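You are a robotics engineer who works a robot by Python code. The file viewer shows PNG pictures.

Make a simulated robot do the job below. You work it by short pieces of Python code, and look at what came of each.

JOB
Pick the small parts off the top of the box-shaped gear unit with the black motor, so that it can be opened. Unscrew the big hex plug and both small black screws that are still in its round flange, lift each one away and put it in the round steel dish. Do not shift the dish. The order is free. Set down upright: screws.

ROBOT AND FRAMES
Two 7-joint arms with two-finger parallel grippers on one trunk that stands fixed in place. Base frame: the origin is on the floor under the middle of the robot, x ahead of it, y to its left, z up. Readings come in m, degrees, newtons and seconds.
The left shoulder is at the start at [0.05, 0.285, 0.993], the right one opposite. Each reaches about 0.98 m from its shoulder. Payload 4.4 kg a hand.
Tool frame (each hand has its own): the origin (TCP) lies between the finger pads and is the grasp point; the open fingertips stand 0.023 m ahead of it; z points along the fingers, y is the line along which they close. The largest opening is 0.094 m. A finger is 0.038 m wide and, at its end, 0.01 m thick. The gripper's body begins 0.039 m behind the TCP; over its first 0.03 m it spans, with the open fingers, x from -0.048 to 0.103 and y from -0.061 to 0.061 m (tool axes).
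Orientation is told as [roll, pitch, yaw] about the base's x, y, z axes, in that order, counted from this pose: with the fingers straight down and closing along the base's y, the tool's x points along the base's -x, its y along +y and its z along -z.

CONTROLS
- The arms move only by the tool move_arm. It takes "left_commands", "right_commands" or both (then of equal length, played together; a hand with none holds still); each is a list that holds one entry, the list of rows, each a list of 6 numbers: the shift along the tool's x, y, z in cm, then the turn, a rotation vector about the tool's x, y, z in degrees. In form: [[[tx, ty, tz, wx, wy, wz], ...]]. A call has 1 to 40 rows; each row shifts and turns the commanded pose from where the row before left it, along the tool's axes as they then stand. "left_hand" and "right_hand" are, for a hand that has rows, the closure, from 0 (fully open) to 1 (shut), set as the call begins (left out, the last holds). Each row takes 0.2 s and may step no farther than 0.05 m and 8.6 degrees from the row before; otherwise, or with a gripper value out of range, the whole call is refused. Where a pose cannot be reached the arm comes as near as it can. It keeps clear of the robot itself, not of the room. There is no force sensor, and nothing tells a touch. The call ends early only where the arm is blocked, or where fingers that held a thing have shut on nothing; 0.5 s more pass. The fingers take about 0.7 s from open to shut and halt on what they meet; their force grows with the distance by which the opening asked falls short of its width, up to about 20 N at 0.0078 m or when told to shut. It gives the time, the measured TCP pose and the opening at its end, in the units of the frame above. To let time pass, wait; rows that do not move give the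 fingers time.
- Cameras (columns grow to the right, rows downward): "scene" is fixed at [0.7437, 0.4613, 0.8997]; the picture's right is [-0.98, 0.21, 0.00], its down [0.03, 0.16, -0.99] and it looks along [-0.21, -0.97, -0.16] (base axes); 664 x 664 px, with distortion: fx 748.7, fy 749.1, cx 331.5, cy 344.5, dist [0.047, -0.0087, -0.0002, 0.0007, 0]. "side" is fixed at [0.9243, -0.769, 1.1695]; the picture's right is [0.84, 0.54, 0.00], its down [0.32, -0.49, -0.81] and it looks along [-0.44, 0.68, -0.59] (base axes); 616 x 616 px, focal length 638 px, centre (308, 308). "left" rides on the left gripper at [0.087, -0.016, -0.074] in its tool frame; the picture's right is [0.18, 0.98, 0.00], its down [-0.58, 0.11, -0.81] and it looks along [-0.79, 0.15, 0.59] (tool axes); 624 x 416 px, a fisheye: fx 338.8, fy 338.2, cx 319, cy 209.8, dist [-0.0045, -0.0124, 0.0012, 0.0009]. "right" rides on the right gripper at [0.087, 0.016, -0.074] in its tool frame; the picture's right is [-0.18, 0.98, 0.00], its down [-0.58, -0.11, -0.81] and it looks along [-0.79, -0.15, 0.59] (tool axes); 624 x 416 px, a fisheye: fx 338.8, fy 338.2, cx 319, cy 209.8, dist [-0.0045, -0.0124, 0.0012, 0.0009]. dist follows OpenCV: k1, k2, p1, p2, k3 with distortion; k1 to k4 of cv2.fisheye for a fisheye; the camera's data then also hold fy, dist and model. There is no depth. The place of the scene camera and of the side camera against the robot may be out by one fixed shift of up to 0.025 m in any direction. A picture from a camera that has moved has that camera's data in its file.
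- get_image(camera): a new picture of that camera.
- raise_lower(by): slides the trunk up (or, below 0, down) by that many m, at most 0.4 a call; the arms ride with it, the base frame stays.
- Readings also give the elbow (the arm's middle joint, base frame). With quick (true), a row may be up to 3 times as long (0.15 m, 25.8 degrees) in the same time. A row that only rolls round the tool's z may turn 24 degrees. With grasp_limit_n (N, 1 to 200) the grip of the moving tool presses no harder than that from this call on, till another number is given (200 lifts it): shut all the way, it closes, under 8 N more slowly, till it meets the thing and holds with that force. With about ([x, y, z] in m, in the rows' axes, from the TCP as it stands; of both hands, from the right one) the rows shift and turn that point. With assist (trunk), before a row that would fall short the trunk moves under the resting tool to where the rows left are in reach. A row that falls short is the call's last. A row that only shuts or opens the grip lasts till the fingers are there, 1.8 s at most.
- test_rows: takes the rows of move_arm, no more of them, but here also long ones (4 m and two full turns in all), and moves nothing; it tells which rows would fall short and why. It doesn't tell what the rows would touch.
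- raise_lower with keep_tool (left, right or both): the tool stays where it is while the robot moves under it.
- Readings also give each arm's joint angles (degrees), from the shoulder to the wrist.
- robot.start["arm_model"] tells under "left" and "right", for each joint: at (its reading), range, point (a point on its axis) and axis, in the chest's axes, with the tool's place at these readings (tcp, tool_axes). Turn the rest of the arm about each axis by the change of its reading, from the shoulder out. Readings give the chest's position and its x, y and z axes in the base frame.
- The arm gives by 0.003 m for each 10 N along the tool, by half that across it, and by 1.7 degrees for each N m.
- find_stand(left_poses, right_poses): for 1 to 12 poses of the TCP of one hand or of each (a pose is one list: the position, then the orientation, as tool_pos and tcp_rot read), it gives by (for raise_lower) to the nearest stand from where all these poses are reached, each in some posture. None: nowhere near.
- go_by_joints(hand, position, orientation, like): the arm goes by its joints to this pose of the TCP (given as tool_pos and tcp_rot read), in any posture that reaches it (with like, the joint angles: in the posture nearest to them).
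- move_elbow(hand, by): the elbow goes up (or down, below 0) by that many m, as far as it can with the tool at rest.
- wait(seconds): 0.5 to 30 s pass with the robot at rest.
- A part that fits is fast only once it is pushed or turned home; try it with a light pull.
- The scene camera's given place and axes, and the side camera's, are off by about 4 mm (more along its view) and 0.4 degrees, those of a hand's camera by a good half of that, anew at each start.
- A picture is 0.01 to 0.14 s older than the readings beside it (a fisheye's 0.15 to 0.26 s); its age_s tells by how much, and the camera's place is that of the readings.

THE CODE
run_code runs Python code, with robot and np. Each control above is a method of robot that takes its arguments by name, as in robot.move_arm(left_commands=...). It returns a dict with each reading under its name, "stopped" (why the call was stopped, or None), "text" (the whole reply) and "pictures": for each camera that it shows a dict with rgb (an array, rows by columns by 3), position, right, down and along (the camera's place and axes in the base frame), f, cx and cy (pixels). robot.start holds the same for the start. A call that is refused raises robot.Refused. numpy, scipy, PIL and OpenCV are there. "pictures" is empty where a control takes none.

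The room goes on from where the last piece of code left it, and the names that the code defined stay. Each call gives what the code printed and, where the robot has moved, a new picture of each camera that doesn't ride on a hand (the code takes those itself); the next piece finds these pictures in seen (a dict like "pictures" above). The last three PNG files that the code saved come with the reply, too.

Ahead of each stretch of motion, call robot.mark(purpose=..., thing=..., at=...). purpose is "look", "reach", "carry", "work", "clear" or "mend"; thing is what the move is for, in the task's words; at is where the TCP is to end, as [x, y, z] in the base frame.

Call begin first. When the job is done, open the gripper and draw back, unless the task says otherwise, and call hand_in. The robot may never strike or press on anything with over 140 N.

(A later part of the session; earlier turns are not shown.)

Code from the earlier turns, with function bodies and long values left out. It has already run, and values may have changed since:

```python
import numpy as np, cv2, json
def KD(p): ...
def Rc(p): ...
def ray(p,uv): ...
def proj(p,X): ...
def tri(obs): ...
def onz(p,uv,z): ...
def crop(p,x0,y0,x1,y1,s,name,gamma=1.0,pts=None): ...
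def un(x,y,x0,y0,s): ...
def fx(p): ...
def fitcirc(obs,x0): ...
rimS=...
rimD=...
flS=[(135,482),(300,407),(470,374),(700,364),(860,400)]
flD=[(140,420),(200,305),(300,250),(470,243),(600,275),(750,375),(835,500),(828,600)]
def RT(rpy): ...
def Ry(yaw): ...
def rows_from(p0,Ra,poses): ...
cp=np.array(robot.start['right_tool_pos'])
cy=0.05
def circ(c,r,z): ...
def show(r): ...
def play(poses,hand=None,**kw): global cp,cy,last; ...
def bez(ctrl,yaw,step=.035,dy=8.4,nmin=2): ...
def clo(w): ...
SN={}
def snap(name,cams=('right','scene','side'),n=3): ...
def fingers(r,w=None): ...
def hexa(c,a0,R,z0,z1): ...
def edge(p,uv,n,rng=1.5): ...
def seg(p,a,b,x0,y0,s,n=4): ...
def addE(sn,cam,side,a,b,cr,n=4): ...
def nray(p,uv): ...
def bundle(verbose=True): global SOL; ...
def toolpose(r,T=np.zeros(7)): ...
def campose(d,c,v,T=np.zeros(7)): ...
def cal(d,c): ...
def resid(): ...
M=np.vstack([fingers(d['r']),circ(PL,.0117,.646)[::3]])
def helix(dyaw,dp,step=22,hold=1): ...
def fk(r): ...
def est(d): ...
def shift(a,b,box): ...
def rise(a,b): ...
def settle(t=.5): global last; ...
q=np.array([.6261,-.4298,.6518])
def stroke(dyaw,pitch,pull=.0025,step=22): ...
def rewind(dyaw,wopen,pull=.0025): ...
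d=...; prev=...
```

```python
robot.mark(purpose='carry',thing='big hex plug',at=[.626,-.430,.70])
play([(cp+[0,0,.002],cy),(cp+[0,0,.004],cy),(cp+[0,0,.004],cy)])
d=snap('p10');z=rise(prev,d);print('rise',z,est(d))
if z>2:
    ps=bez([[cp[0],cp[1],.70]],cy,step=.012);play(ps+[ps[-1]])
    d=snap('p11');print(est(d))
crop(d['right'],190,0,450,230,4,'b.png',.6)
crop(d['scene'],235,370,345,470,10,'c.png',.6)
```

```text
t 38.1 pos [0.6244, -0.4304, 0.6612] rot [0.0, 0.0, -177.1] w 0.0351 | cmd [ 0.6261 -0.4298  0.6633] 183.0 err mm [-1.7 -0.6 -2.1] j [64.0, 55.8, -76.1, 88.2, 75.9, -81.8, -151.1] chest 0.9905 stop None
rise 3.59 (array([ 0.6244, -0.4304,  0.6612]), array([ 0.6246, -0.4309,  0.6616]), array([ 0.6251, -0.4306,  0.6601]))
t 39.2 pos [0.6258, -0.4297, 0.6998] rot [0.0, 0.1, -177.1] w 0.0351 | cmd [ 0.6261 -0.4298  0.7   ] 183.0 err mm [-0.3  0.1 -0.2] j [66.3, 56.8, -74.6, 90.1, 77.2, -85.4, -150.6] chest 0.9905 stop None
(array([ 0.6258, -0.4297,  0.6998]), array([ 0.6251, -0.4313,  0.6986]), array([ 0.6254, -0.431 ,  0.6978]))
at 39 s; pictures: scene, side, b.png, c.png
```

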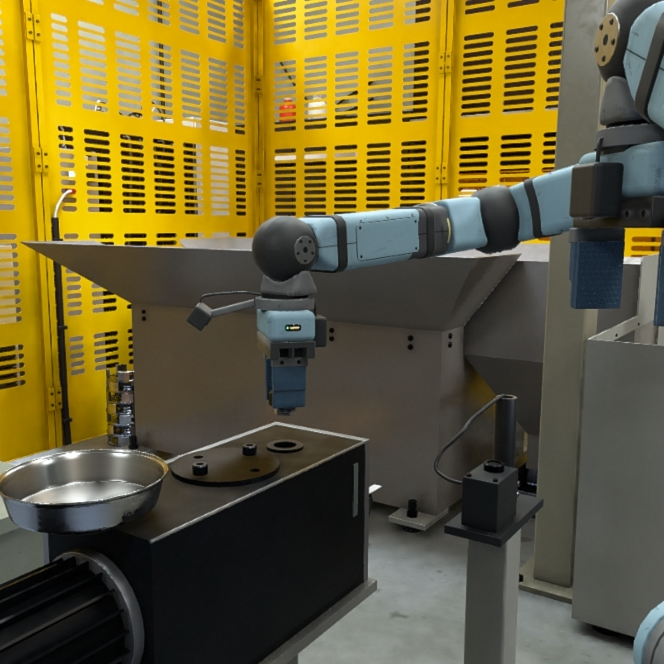

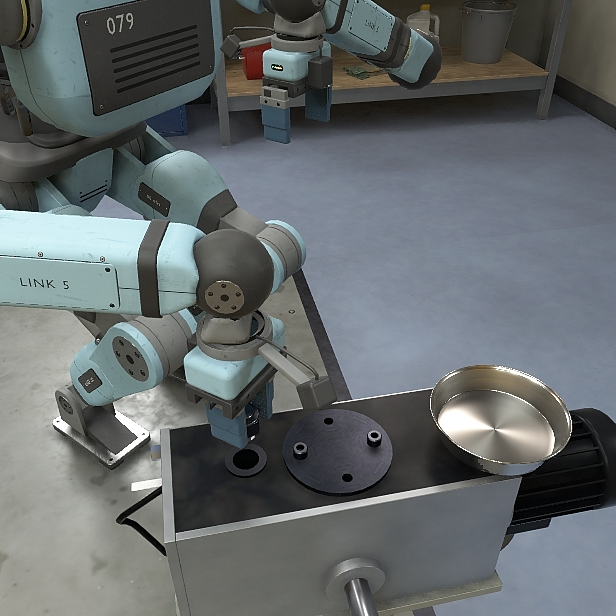

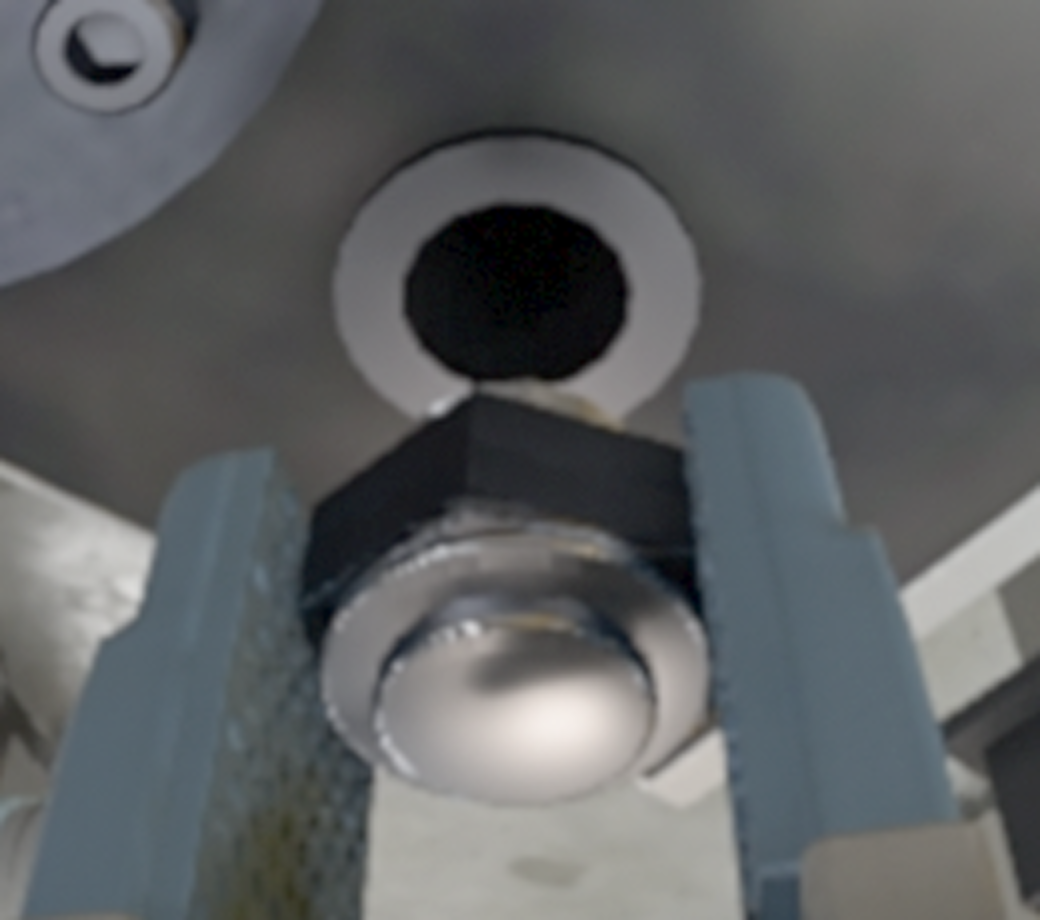

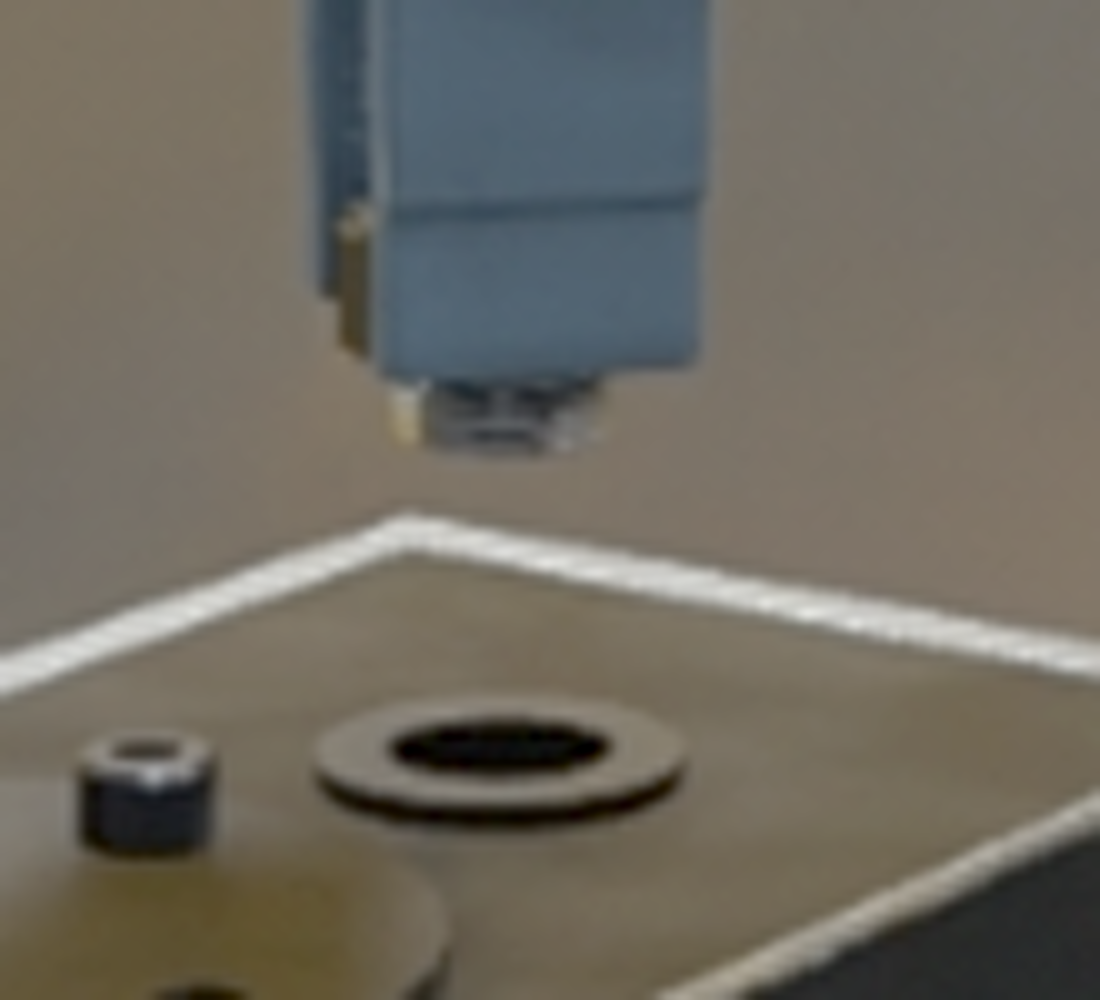

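```python
S=cal(SN['st'],'scene');D=cal(SN['st'],'side')
print('rim',fitcirc([(S,un(*u,0,420,6)) for u in rimS]+[(D,un(*u,415,350,6)) for u in rimD],[.83,-.25,.66,.07]))
print('floor',fitcirc([(S,un(*u,0,420,6)) for u in flS]+[(D,un(*u,415,350,6)) for u in flD],[.83,-.25,.63,.06]))
for z in [.628,.630,.632,.634]: print(z,onz(D,un(478,476,415,350,6),z))
def zat(p,uv,c,r):
    # height at which the ray passes the near side (radius r) of a vertical axis at c
    o,dd=ray(p,uv);t=((np.array(c[:2])-o[:2])@dd[:2]/np.linalg.norm(dd[:2])-r)/np.linalg.norm(dd[:2]);return o[2]+t*dd[2]
c=SOL['plug']
print('boss top',zat(S,un(500,747,235,370,10),c,0),'plug bottom',zat(S,un(500,457,235,370,10),c,.012),'finger tip',zat(S,un(650,371,235,370,10),c,.0275))
print('rise since p10',shift(SN['p10']['scene'],{'rgb':np.roll(d['scene']['rgb'],30,0)},(274,380,304,410)))
crop(d['side'],415,350,595,490,6,'a.png',1.3)
crop(d['right'],0,0,624,416,2,'b.png',.7)
```

```text
rim (array([ 0.8389, -0.2511,  0.6617,  0.0757]), np.float64(0.0018))
floor (array([ 0.8399, -0.2504,  0.6334,  0.0626]), np.float64(0.0013))
0.628 [ 0.83859118 -0.24697438  0.628     ]
0.63 [ 0.83895278 -0.24899145  0.63      ]
0.632 [ 0.83931438 -0.25100851  0.632     ]
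0.634 [ 0.83967598 -0.25302558  0.634     ]
boss top 0.6230464475076469 plug bottom 0.6625508477415192 finger tip 0.676803844213098
rise since p10 (array([-0.5152588, -2.120514 ], dtype=float32), 0.9867784598844462)
at 39 s; pictures: a.png, b.png
```

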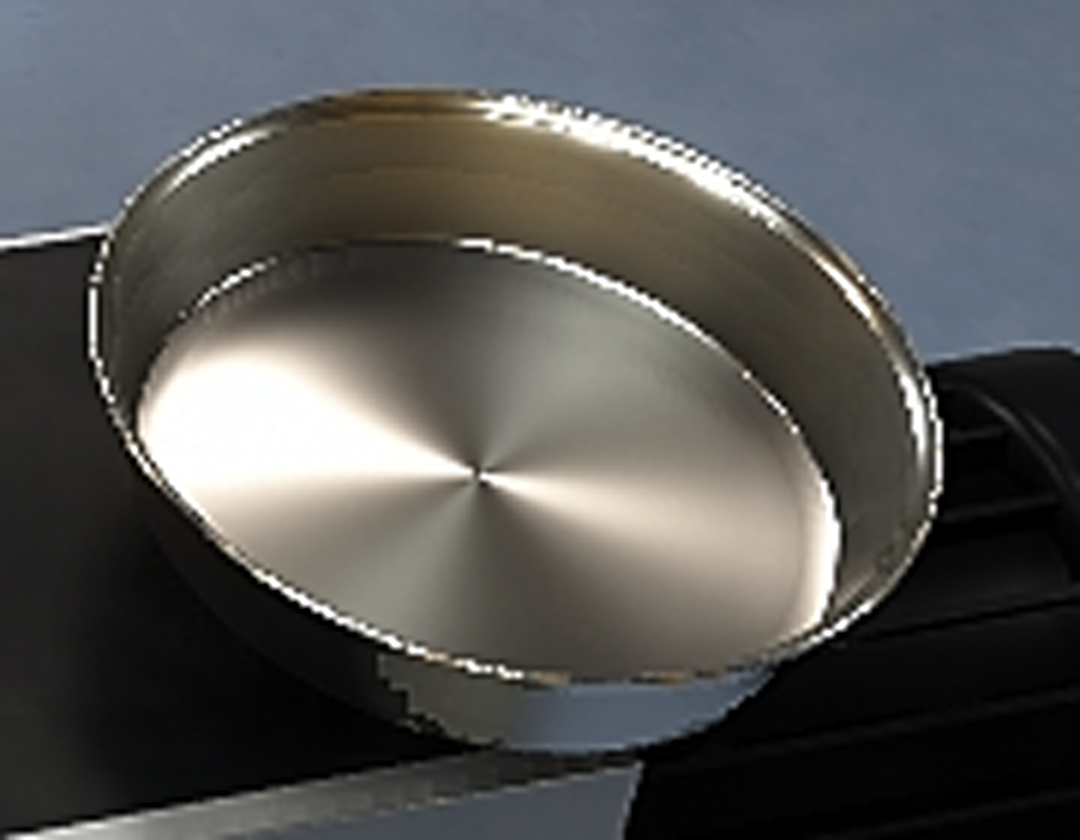

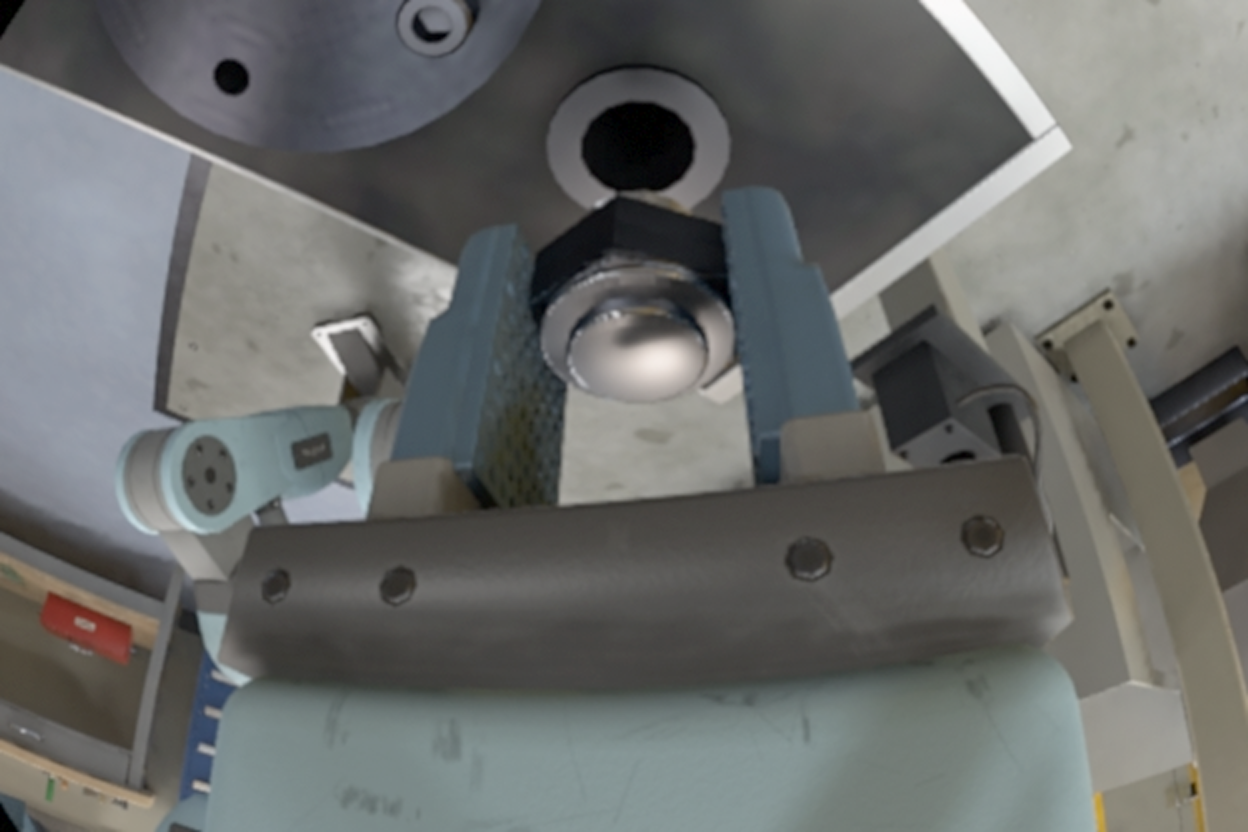

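```python
from scipy.optimize import differential_evolution
DC=np.array([.838,-.2505])
def rectd(c,yaw,hy,q):
    a=np.radians(yaw);v=q-c;l=np.abs([v[0]*np.cos(a)+v[1]*np.sin(a),-v[0]*np.sin(a)+v[1]*np.cos(a)])-[19,hy]
    return np.linalg.norm(np.maximum(l,0))+min(l.max(),0)
def wall(c,yaw,hy):
    a=np.radians(yaw);ex=np.array([np.cos(a),np.sin(a)]);ey=np.array([-ex[1],ex[0]])
    return 66-max(np.linalg.norm(c+i*19*ex+j*hy*ey) for i in(-1,1) for j in(-1,1))
def cl(x):
    p,a,b=x[0:2],x[3:5],x[6:8]
    return [wall(p,x[2],33),wall(a,x[5],23),wall(b,x[8],23),rectd(a,x[5],23,p)-20,rectd(b,x[8],23,p)-20,rectd(b,x[8],23,a)-8]
for xm in (0,8,16):
    def cost(x):
        u=-(x[0]+x[1])*.707
        return -min(cl(x))+max(0,8-u)
    r=differential_evolution(cost,[(-45,xm),(-45,45),(0,180)]*3,seed=1,maxiter=250,popsize=12,tol=1e-3,polish=False)
    print(xm,r.x.round(0),np.round(cl(r.x),1))
for x in (.845,.855,.865,.875):
    print(x,robot.test_rows(right_commands=[rows_from(cp,Ry(cy),[([x,-.27,.72],Ry(90)),([x,-.27,.667],Ry(90))])])['text'])
```

```text
0 [ -0. -29.  90.  -0.  35.  90. -28.   8. 134.] [ 7.6  7.6  7.6 24.8  7.6  7.6]
8 [  8. -26. 107.   8.  32.  76. -24.  14.  41.] [ 8.9  9.   8.9 17.9  8.9  8.9]
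16 [-27.   0. 180.  16.  24.  35.  16. -23. 148.] [9.6 9.6 9.6 9.6 9.6 9.7]
0.845 every row is in reach
0.855 every row is in reach
0.865 right hand would fall short: row 2 (row 2: joint 4 at its end (1 is at the shoulder); short by 0.044 m and 0.0 degrees; no clear posture reaches the last pose from here; it does with the tool turned by [0.0, -30.0, 0.0] degrees about the base axes; with assist the robot looks for a place from which the rows are in reach)
0.875 right hand would fall short: row 1, 2 (row 1: the arm is stretched; short by 0.014 m and 4.0 degrees; no clear posture reaches the last pose from here; with assist the robot looks for a place from which the rows are in reach)
at 39 s; pictures: scene, side
```

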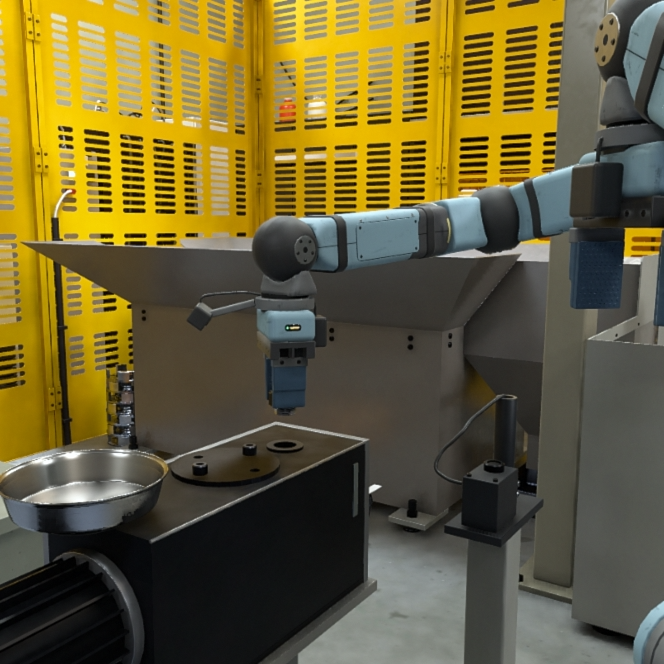

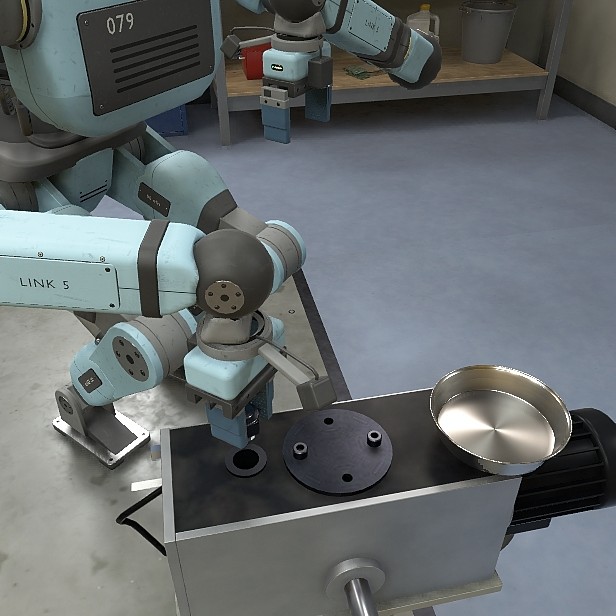

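```python
from scipy.interpolate import PchipInterpolator
def path(way,yaw,step=.035,dy=20,y_from=0.,y_to=1.,rnd=.012):
    W=np.array([cp]+[np.array(w,float) for w in way]);L=np.r_[0,np.cumsum(np.linalg.norm(np.diff(W,axis=0),axis=1))]
    def at(l):
        h=min(rnd,l,L[-1]-l);ll=l+np.linspace(-h,h,21)
        return np.array([np.interp(ll,L,W[:,i]).mean() for i in range(3)])
    for n in range(3,38):
        t=np.arange(n+1)/n;s=.25*t+.75*(3*t**2-2*t**3)
        Q=np.array([at(k*L[-1]) for k in np.clip(s,0,1)]);k=np.clip((t-y_from)/(y_to-y_from),0,1);Y=cy+(yaw-cy)*(.6*k+.4*(3*k**2-2*k**3))
        if np.linalg.norm(np.diff(Q,axis=0),axis=1).max()<=step and np.abs(np.diff(Y)).max()<=dy: break
    return list(zip(Q[1:],Y[1:]))
def rimclear(ps,below,rad):
    Q=np.array([cp]+[q for q,y in ps]);Q=np.array([np.interp(np.linspace(0,len(Q)-1,400),np.arange(len(Q)),Q[:,i]) for i in range(3)]).T
    m=np.abs(np.linalg.norm(Q[:,:2]-DC,axis=1)-.073)<rad+.003
    return (Q[m,2]-below-.662).min()
T=np.array([.838,-.2785])
ps=path([[.70,-.38,.726],[T[0],T[1],.722],[T[0],T[1],.677]],90,dy=8.5,y_to=.85,rnd=.025)
print(len(ps),rimclear(ps,.0375,.02))
assert rimclear(ps,.0375,.02)>.012
robot.mark(purpose='carry',thing='big hex plug',at=[T[0],T[1],.669])
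play(ps+[ps[-1]]*2)
d=snap('p12');print(est(d))
crop(d['right'],0,0,624,416,2,'a.png',.8,proj(cal(d,'right'),np.vstack([circ(DC,.0757,.6617),circ(DC,.0626,.6334)])))
crop(d['scene'],20,400,180,540,7,'c.png',.7)
```

```text
16 0.022628261601712496
t 42.9 pos [0.8373, -0.2793, 0.6752] rot [0.2, 0.1, 90.3] w 0.0351 | cmd [ 0.838  -0.2785  0.677 ] 90.0 err mm [-0.7 -0.8 -1.8] j [74.0, 13.2, -69.9, 29.6, 68.2, -84.4, -75.4] chest 0.991 stop None
(array([ 0.8373, -0.2793,  0.6752]), array([ 0.8361, -0.2773,  0.6747]), array([ 0.8379, -0.2799,  0.6747]))
at 43 s; pictures: scene, side, a.png, c.png
```

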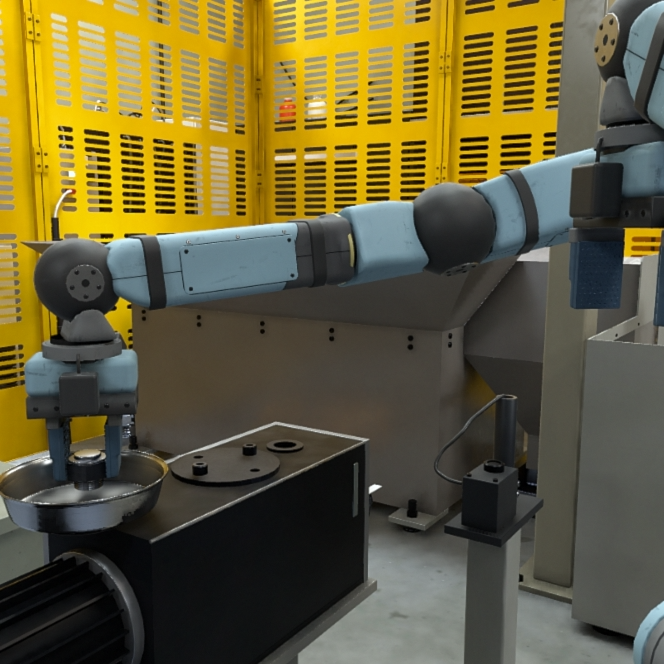

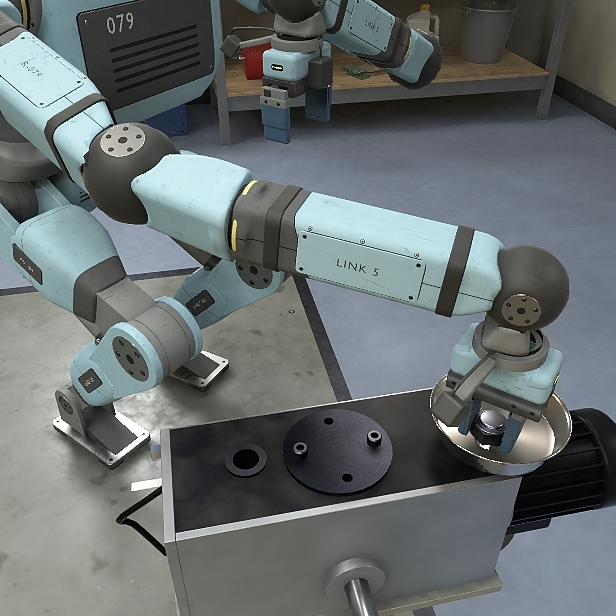

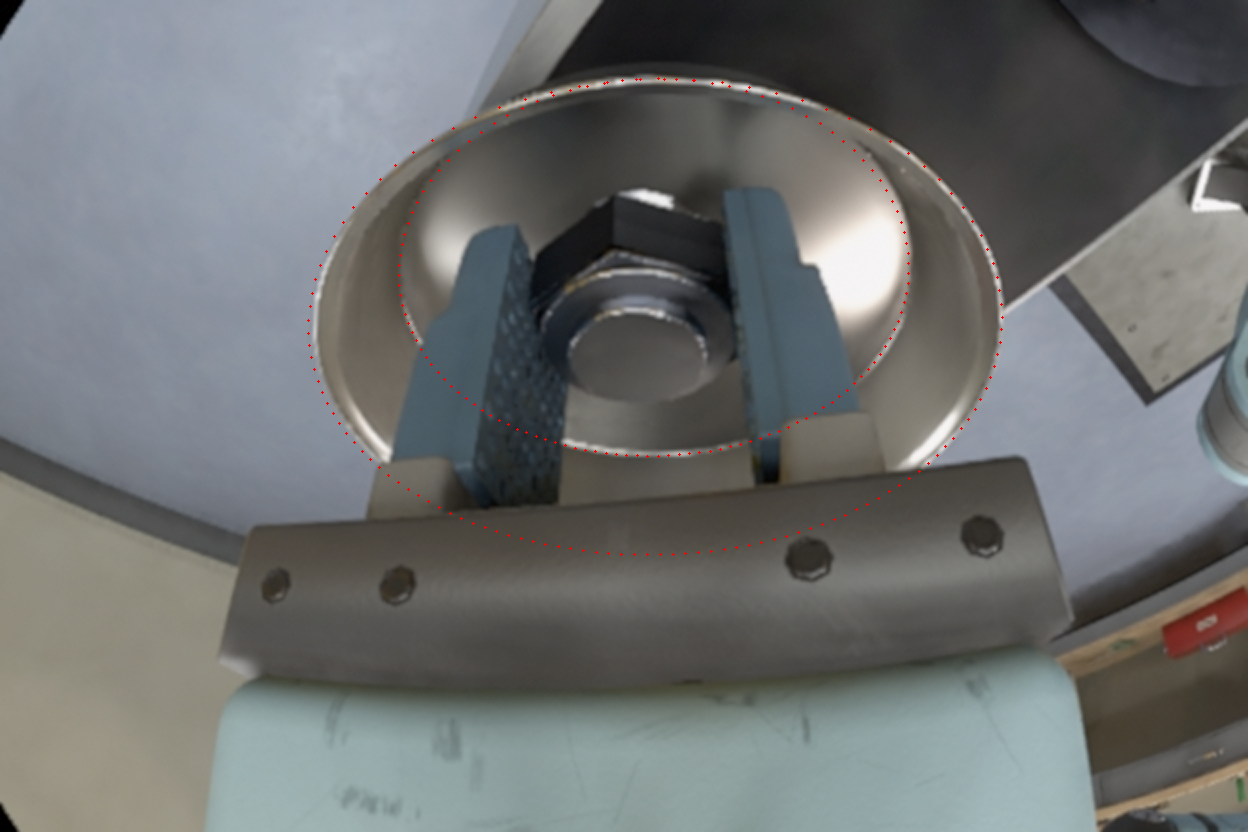

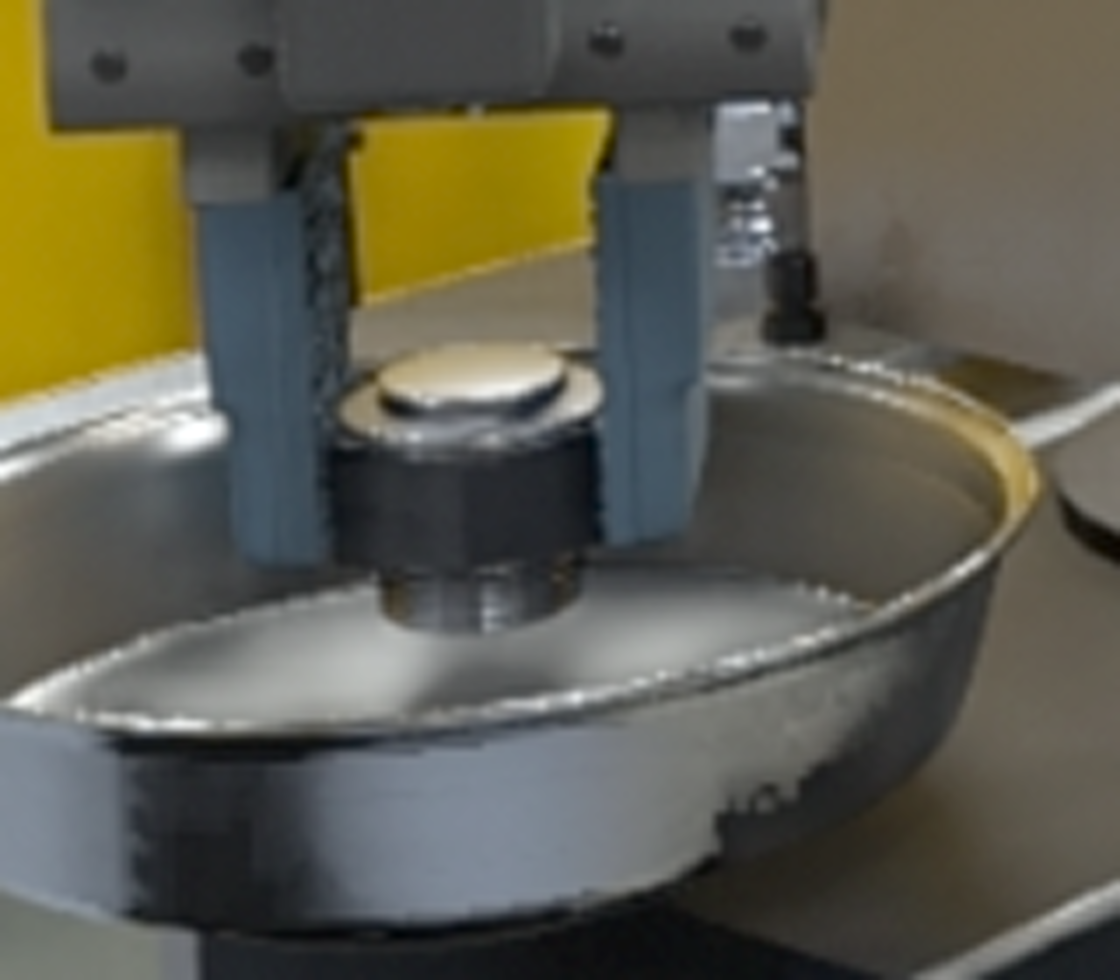

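```python
print('plug bottom',zat(S,un(482,632,20,400,7),[.838,-.279],.0125))
q=cp.copy()
play([(q-[0,0,z],cy) for z in (.002,.004,.0055,.0065,.007,.007,.007)])
d=snap('p13');print('rise',rise(SN['p12'],d),est(d))
def dishmove(d): return shift(SN['st']['scene'],d['scene'],(110,485,172,525)),shift(SN['st']['side'],d['side'],(530,430,580,478))
print(dishmove(d),shift(SN['p12']['scene'],d['scene'],(74,452,100,480)),shift(SN['p12']['scene'],d['scene'],(45,410,125,440)),proj(S,[[.838,-.279,.66],[.838,-.279,.661]]))
crop(d['scene'],20,400,180,540,7,'c.png',.7)
```

```text
plug bottom 0.640235873129221
t 44.4 pos [0.8386, -0.2793, 0.6689] rot [0.2, 0.1, 90.3] w 0.0351 | cmd [ 0.838  -0.2785  0.67  ] 90.0 err mm [ 0.6 -0.8 -1.1] j [73.7, 12.8, -69.8, 28.7, 68.0, -83.8, -75.9] chest 0.991 stop None
rise -5.91 (array([ 0.8386, -0.2793,  0.6689]), array([ 0.8371, -0.278 ,  0.6686]), array([ 0.8381, -0.2802,  0.6686]))
((array([0.07103729, 0.4873047 ], dtype=float32), 0.8758214965151025), (array([-0.02032471,  0.05953979], dtype=float32), 0.9997722942637806)) (array([-0.12332916,  5.9841003 ], dtype=float32), 0.9806503314680235) (array([0.19834137, 5.977112  ], dtype=float32), 0.9661579547259289) [[ 88.86950671 465.49307413]
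 [ 88.8214879  464.48499547]]
at 44 s; pictures: scene, side, c.png
```

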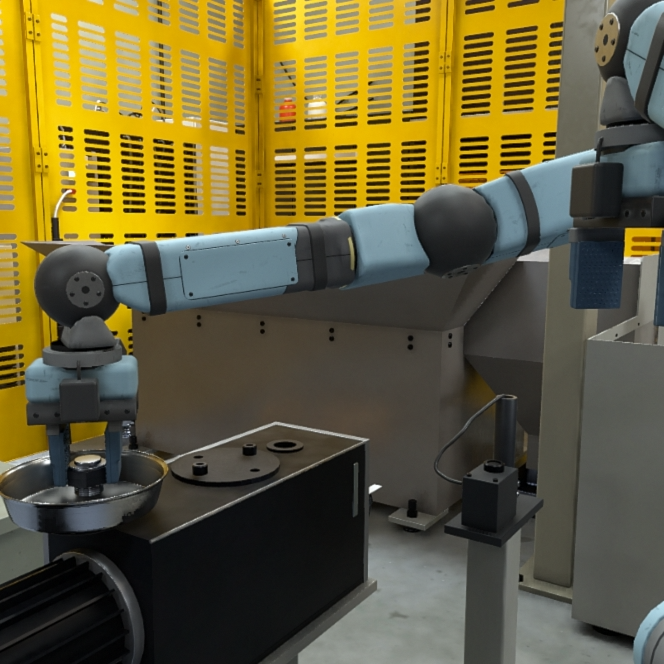

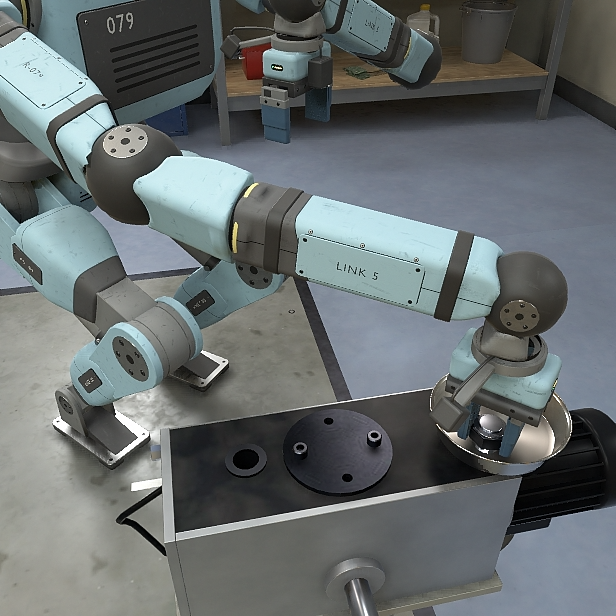

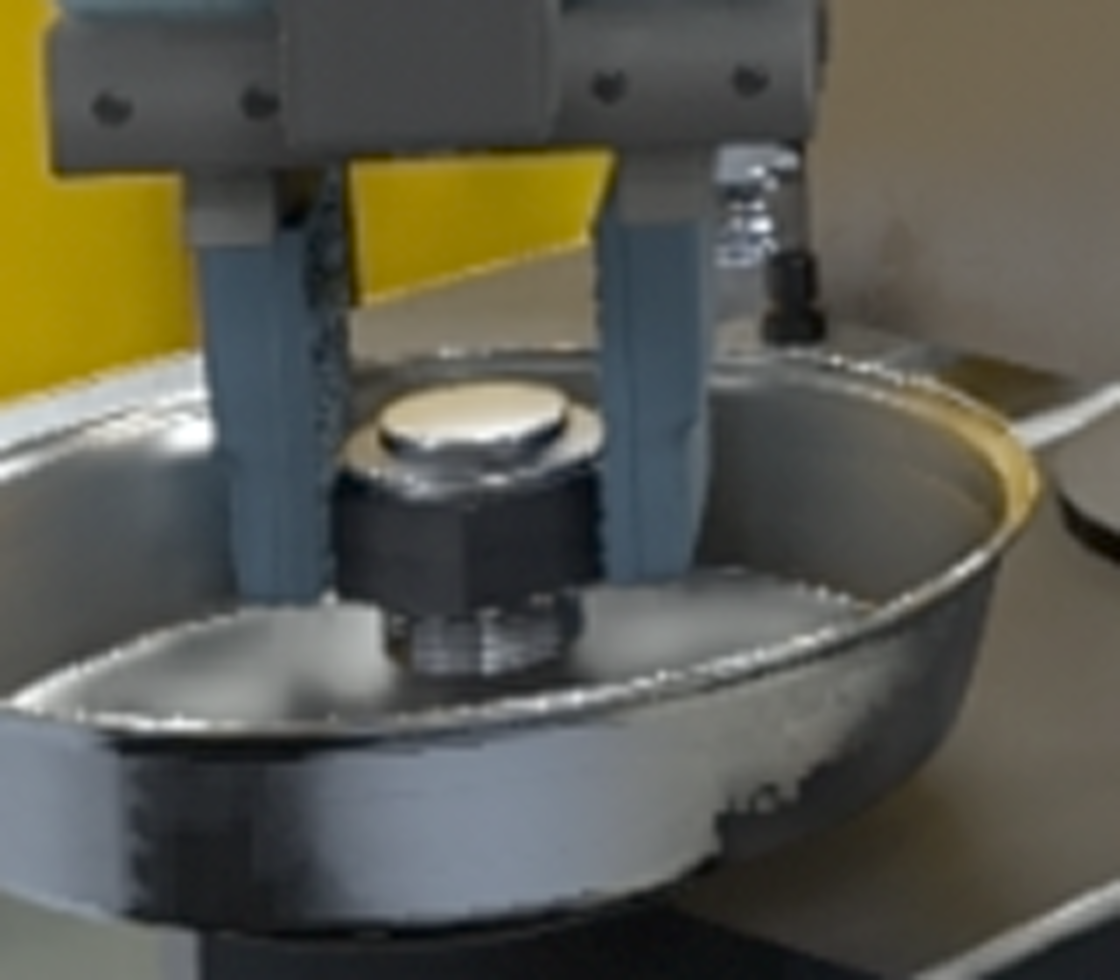

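```python
q=cp.copy()
play([(q-[0,0,z],cy) for z in (.0006,.001,.001,.001)])
d=snap('p14');print('rise',rise(SN['p13'],d),est(d))
print(dishmove(d),shift(SN['p13']['scene'],d['scene'],(74,458,100,486)),shift(SN['p13']['right'],d['right'],(250,25,400,60)))
```

```text
t 45.3 pos [0.8385, -0.2793, 0.6689] rot [0.1, 0.1, 90.3] w 0.0351 | cmd [ 0.838  -0.2785  0.669 ] 90.0 err mm [ 0.5 -0.8 -0.1] j [73.7, 12.7, -69.8, 28.6, 68.0, -83.8, -75.9] chest 0.991 stop None
rise 0.51 (array([ 0.8385, -0.2793,  0.6689]), array([ 0.8371, -0.278 ,  0.6686]), array([ 0.8381, -0.2794,  0.6684]))
((array([0.19081879, 0.4416809 ], dtype=float32), 0.8687126843868267), (array([-0.0045166 ,  0.05123901], dtype=float32), 0.9996858335384604)) (array([ 0.06881714, -0.00552368], dtype=float32), 0.9970418547570504) (array([-0.09335327,  0.12407112], dtype=float32), 0.9945476197379566)
at 45 s; pictures: scene, side
```

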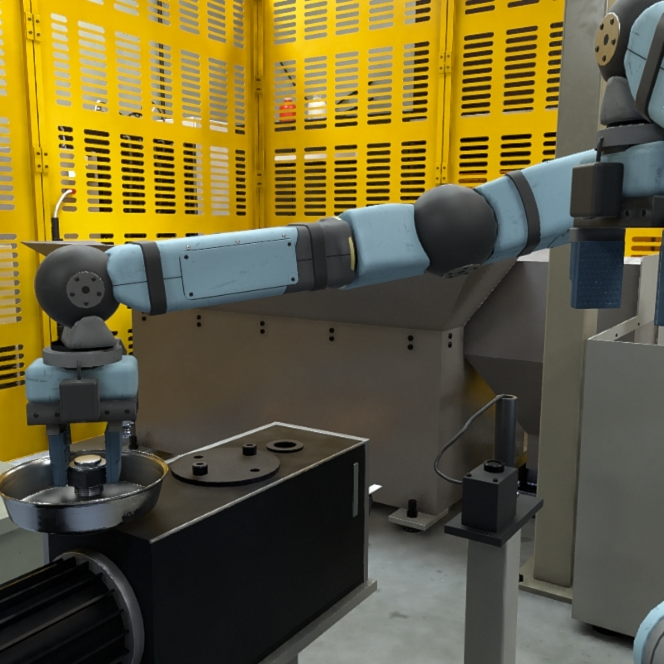

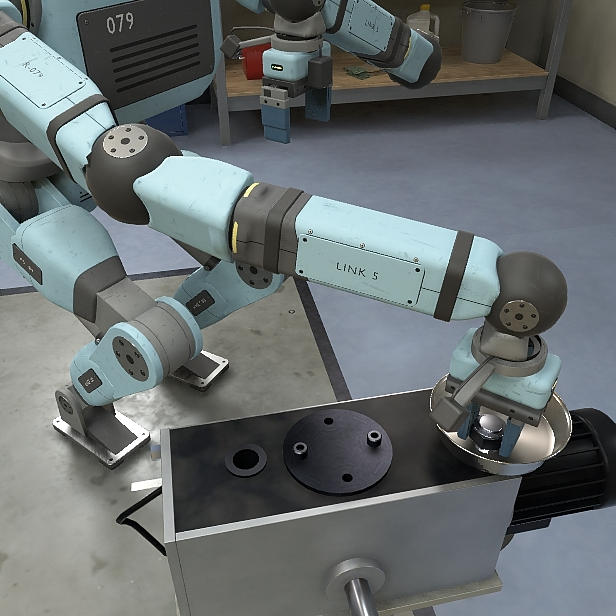

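```python
robot.mark(purpose='clear',thing='big hex plug',at=[.838,-.2785,.71])
play([(cp+[0,0,.0007],cy),(cp+[0,0,.001],cy),(cp+[0,0,.001],cy)],hand=clo(.046))
assert last['right_grip_width']>.043
S2=np.array([.7313,-.3350]);S1=np.array([.6727,-.3933])
ps=path([[cp[0],cp[1],.716],[S2[0],S2[1],.708],[S2[0],S2[1],.654]],-138,dy=22,y_from=.32,y_to=.92,rnd=.018,step=.03)
print(len(ps),rimclear(ps,.023,.042),[(q.round(3).tolist(),round(y)) for q,y in ps[:10]])
full=ps+[(ps[-1][0],y) for y in np.arange(-108,193,30)]
print(robot.test_rows(right_commands=[rows_from(cp,Ry(cy),[(q,Ry(y)) for q,y in full])])['text'])
```

```text
t 46.3 pos [0.8385, -0.2793, 0.6687] rot [0.1, 0.1, 89.8] w 0.0461 | cmd [ 0.838  -0.2785  0.67  ] 90.0 err mm [ 0.5 -0.8 -1.3] j [73.6, 12.8, -69.7, 28.9, 67.9, -83.8, -75.4] chest 0.991 stop None
21 -0.015000000000000124 [([0.838, -0.279, 0.674], 90), ([0.838, -0.279, 0.679], 90), ([0.838, -0.279, 0.687], 90), ([0.838, -0.279, 0.696], 90), ([0.837, -0.279, 0.706], 90), ([0.833, -0.281, 0.712], 90), ([0.824, -0.286, 0.715], 87), ([0.813, -0.292, 0.714], 73), ([0.8, -0.299, 0.713], 57), ([0.787, -0.305, 0.712], 39)]
every row is in reach
at 46 s; pictures: scene, side
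```

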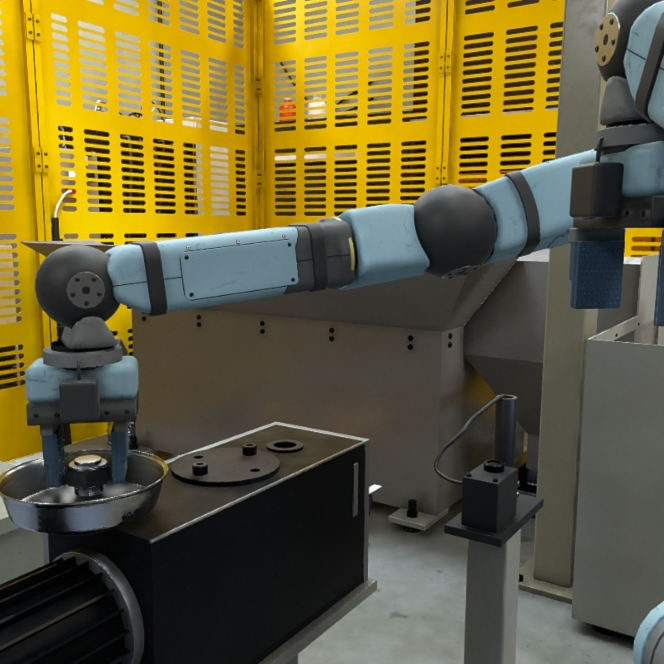

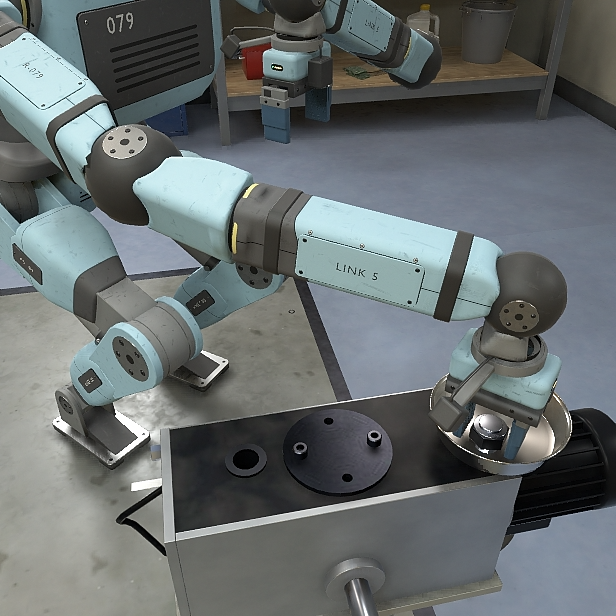

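```python
robot.mark(purpose='reach',thing='small black screw',at=[S2[0],S2[1],.651])
play(ps+[ps[-1]]*2)
d=snap('a0');print(est(d))
def screwm(c,z): return np.vstack([circ(c,.008,z)[::4],circ(c,.008,z-.0105)[::4]])
M=np.vstack([fingers(d['r']),screwm(SOL['s2'],.6363)])
crop(d['right'],190,30,450,230,5,'a.png',.6,proj(cal(d,'right'),M))
crop(d['scene'],150,410,260,500,10,'b.png',.6,proj(S,M))
crop(d['side'],325,385,425,485,10,'c.png',.6,proj(D,M))
```

```text
Traceback (most recent call last):
  File "code29", line 3, in <module>
    play(ps+[ps[-1]]*2)
    ~~~~^^^^^^^^^^^^^^^
  File "code7", line 9, in play
    r=robot.move_arm(right_commands=[rows],**kw)
Refused: row 8 steps farther than a row can; nothing moved
at 46 s; pictures: scene, side
```

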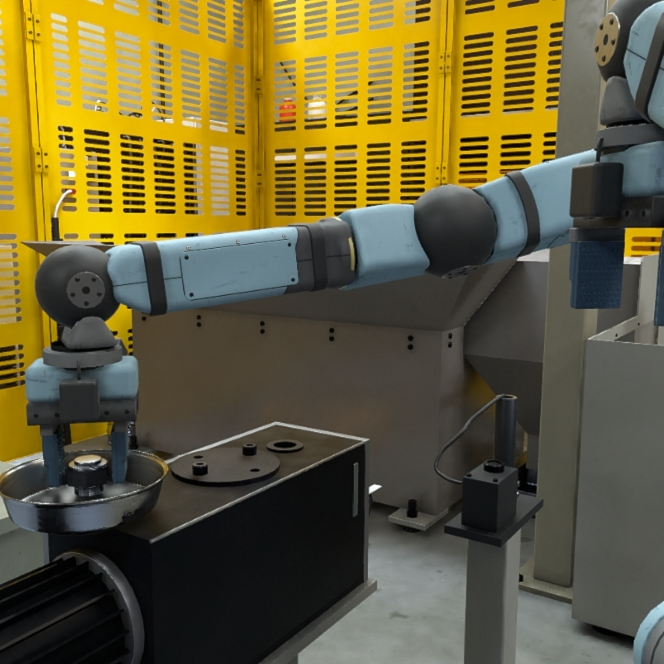

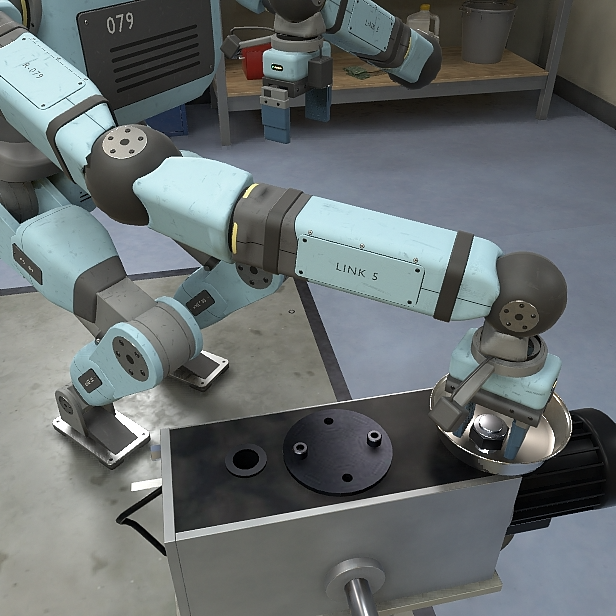

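```python
robot.mark(purpose='reach',thing='small black screw',at=[S2[0],S2[1],.651])
play(ps+[ps[-1]]*2,quick=True)
d=snap('a0');print(est(d))
def screwm(c,z): return np.vstack([circ(c,.008,z)[::4],circ(c,.008,z-.0105)[::4]])
M=np.vstack([fingers(d['r']),screwm(SOL['s2'],.6363)])
crop(d['right'],190,30,450,230,5,'a.png',.6,proj(cal(d,'right'),M))
crop(d['scene'],150,410,260,500,10,'b.png',.6,proj(S,M))
crop(d['side'],325,385,425,485,10,'c.png',.6,proj(D,M))
```

```text
t 51.0 pos [0.7317, -0.336, 0.6525] rot [-0.2, 0.0, -138.2] w 0.0461 | cmd [ 0.7313 -0.335   0.654 ] -138.0 err mm [ 0.4 -1.  -1.5] j [54.7, 30.2, -48.9, 66.9, 54.3, -95.6, 162.0] chest 0.9907 stop None
(array([ 0.7317, -0.336 ,  0.6525]), array([ 0.7319, -0.3352,  0.6522]), array([ 0.7314, -0.3365,  0.6521]))
at 51 s; pictures: scene, side, a.png, b.png, c.png
```

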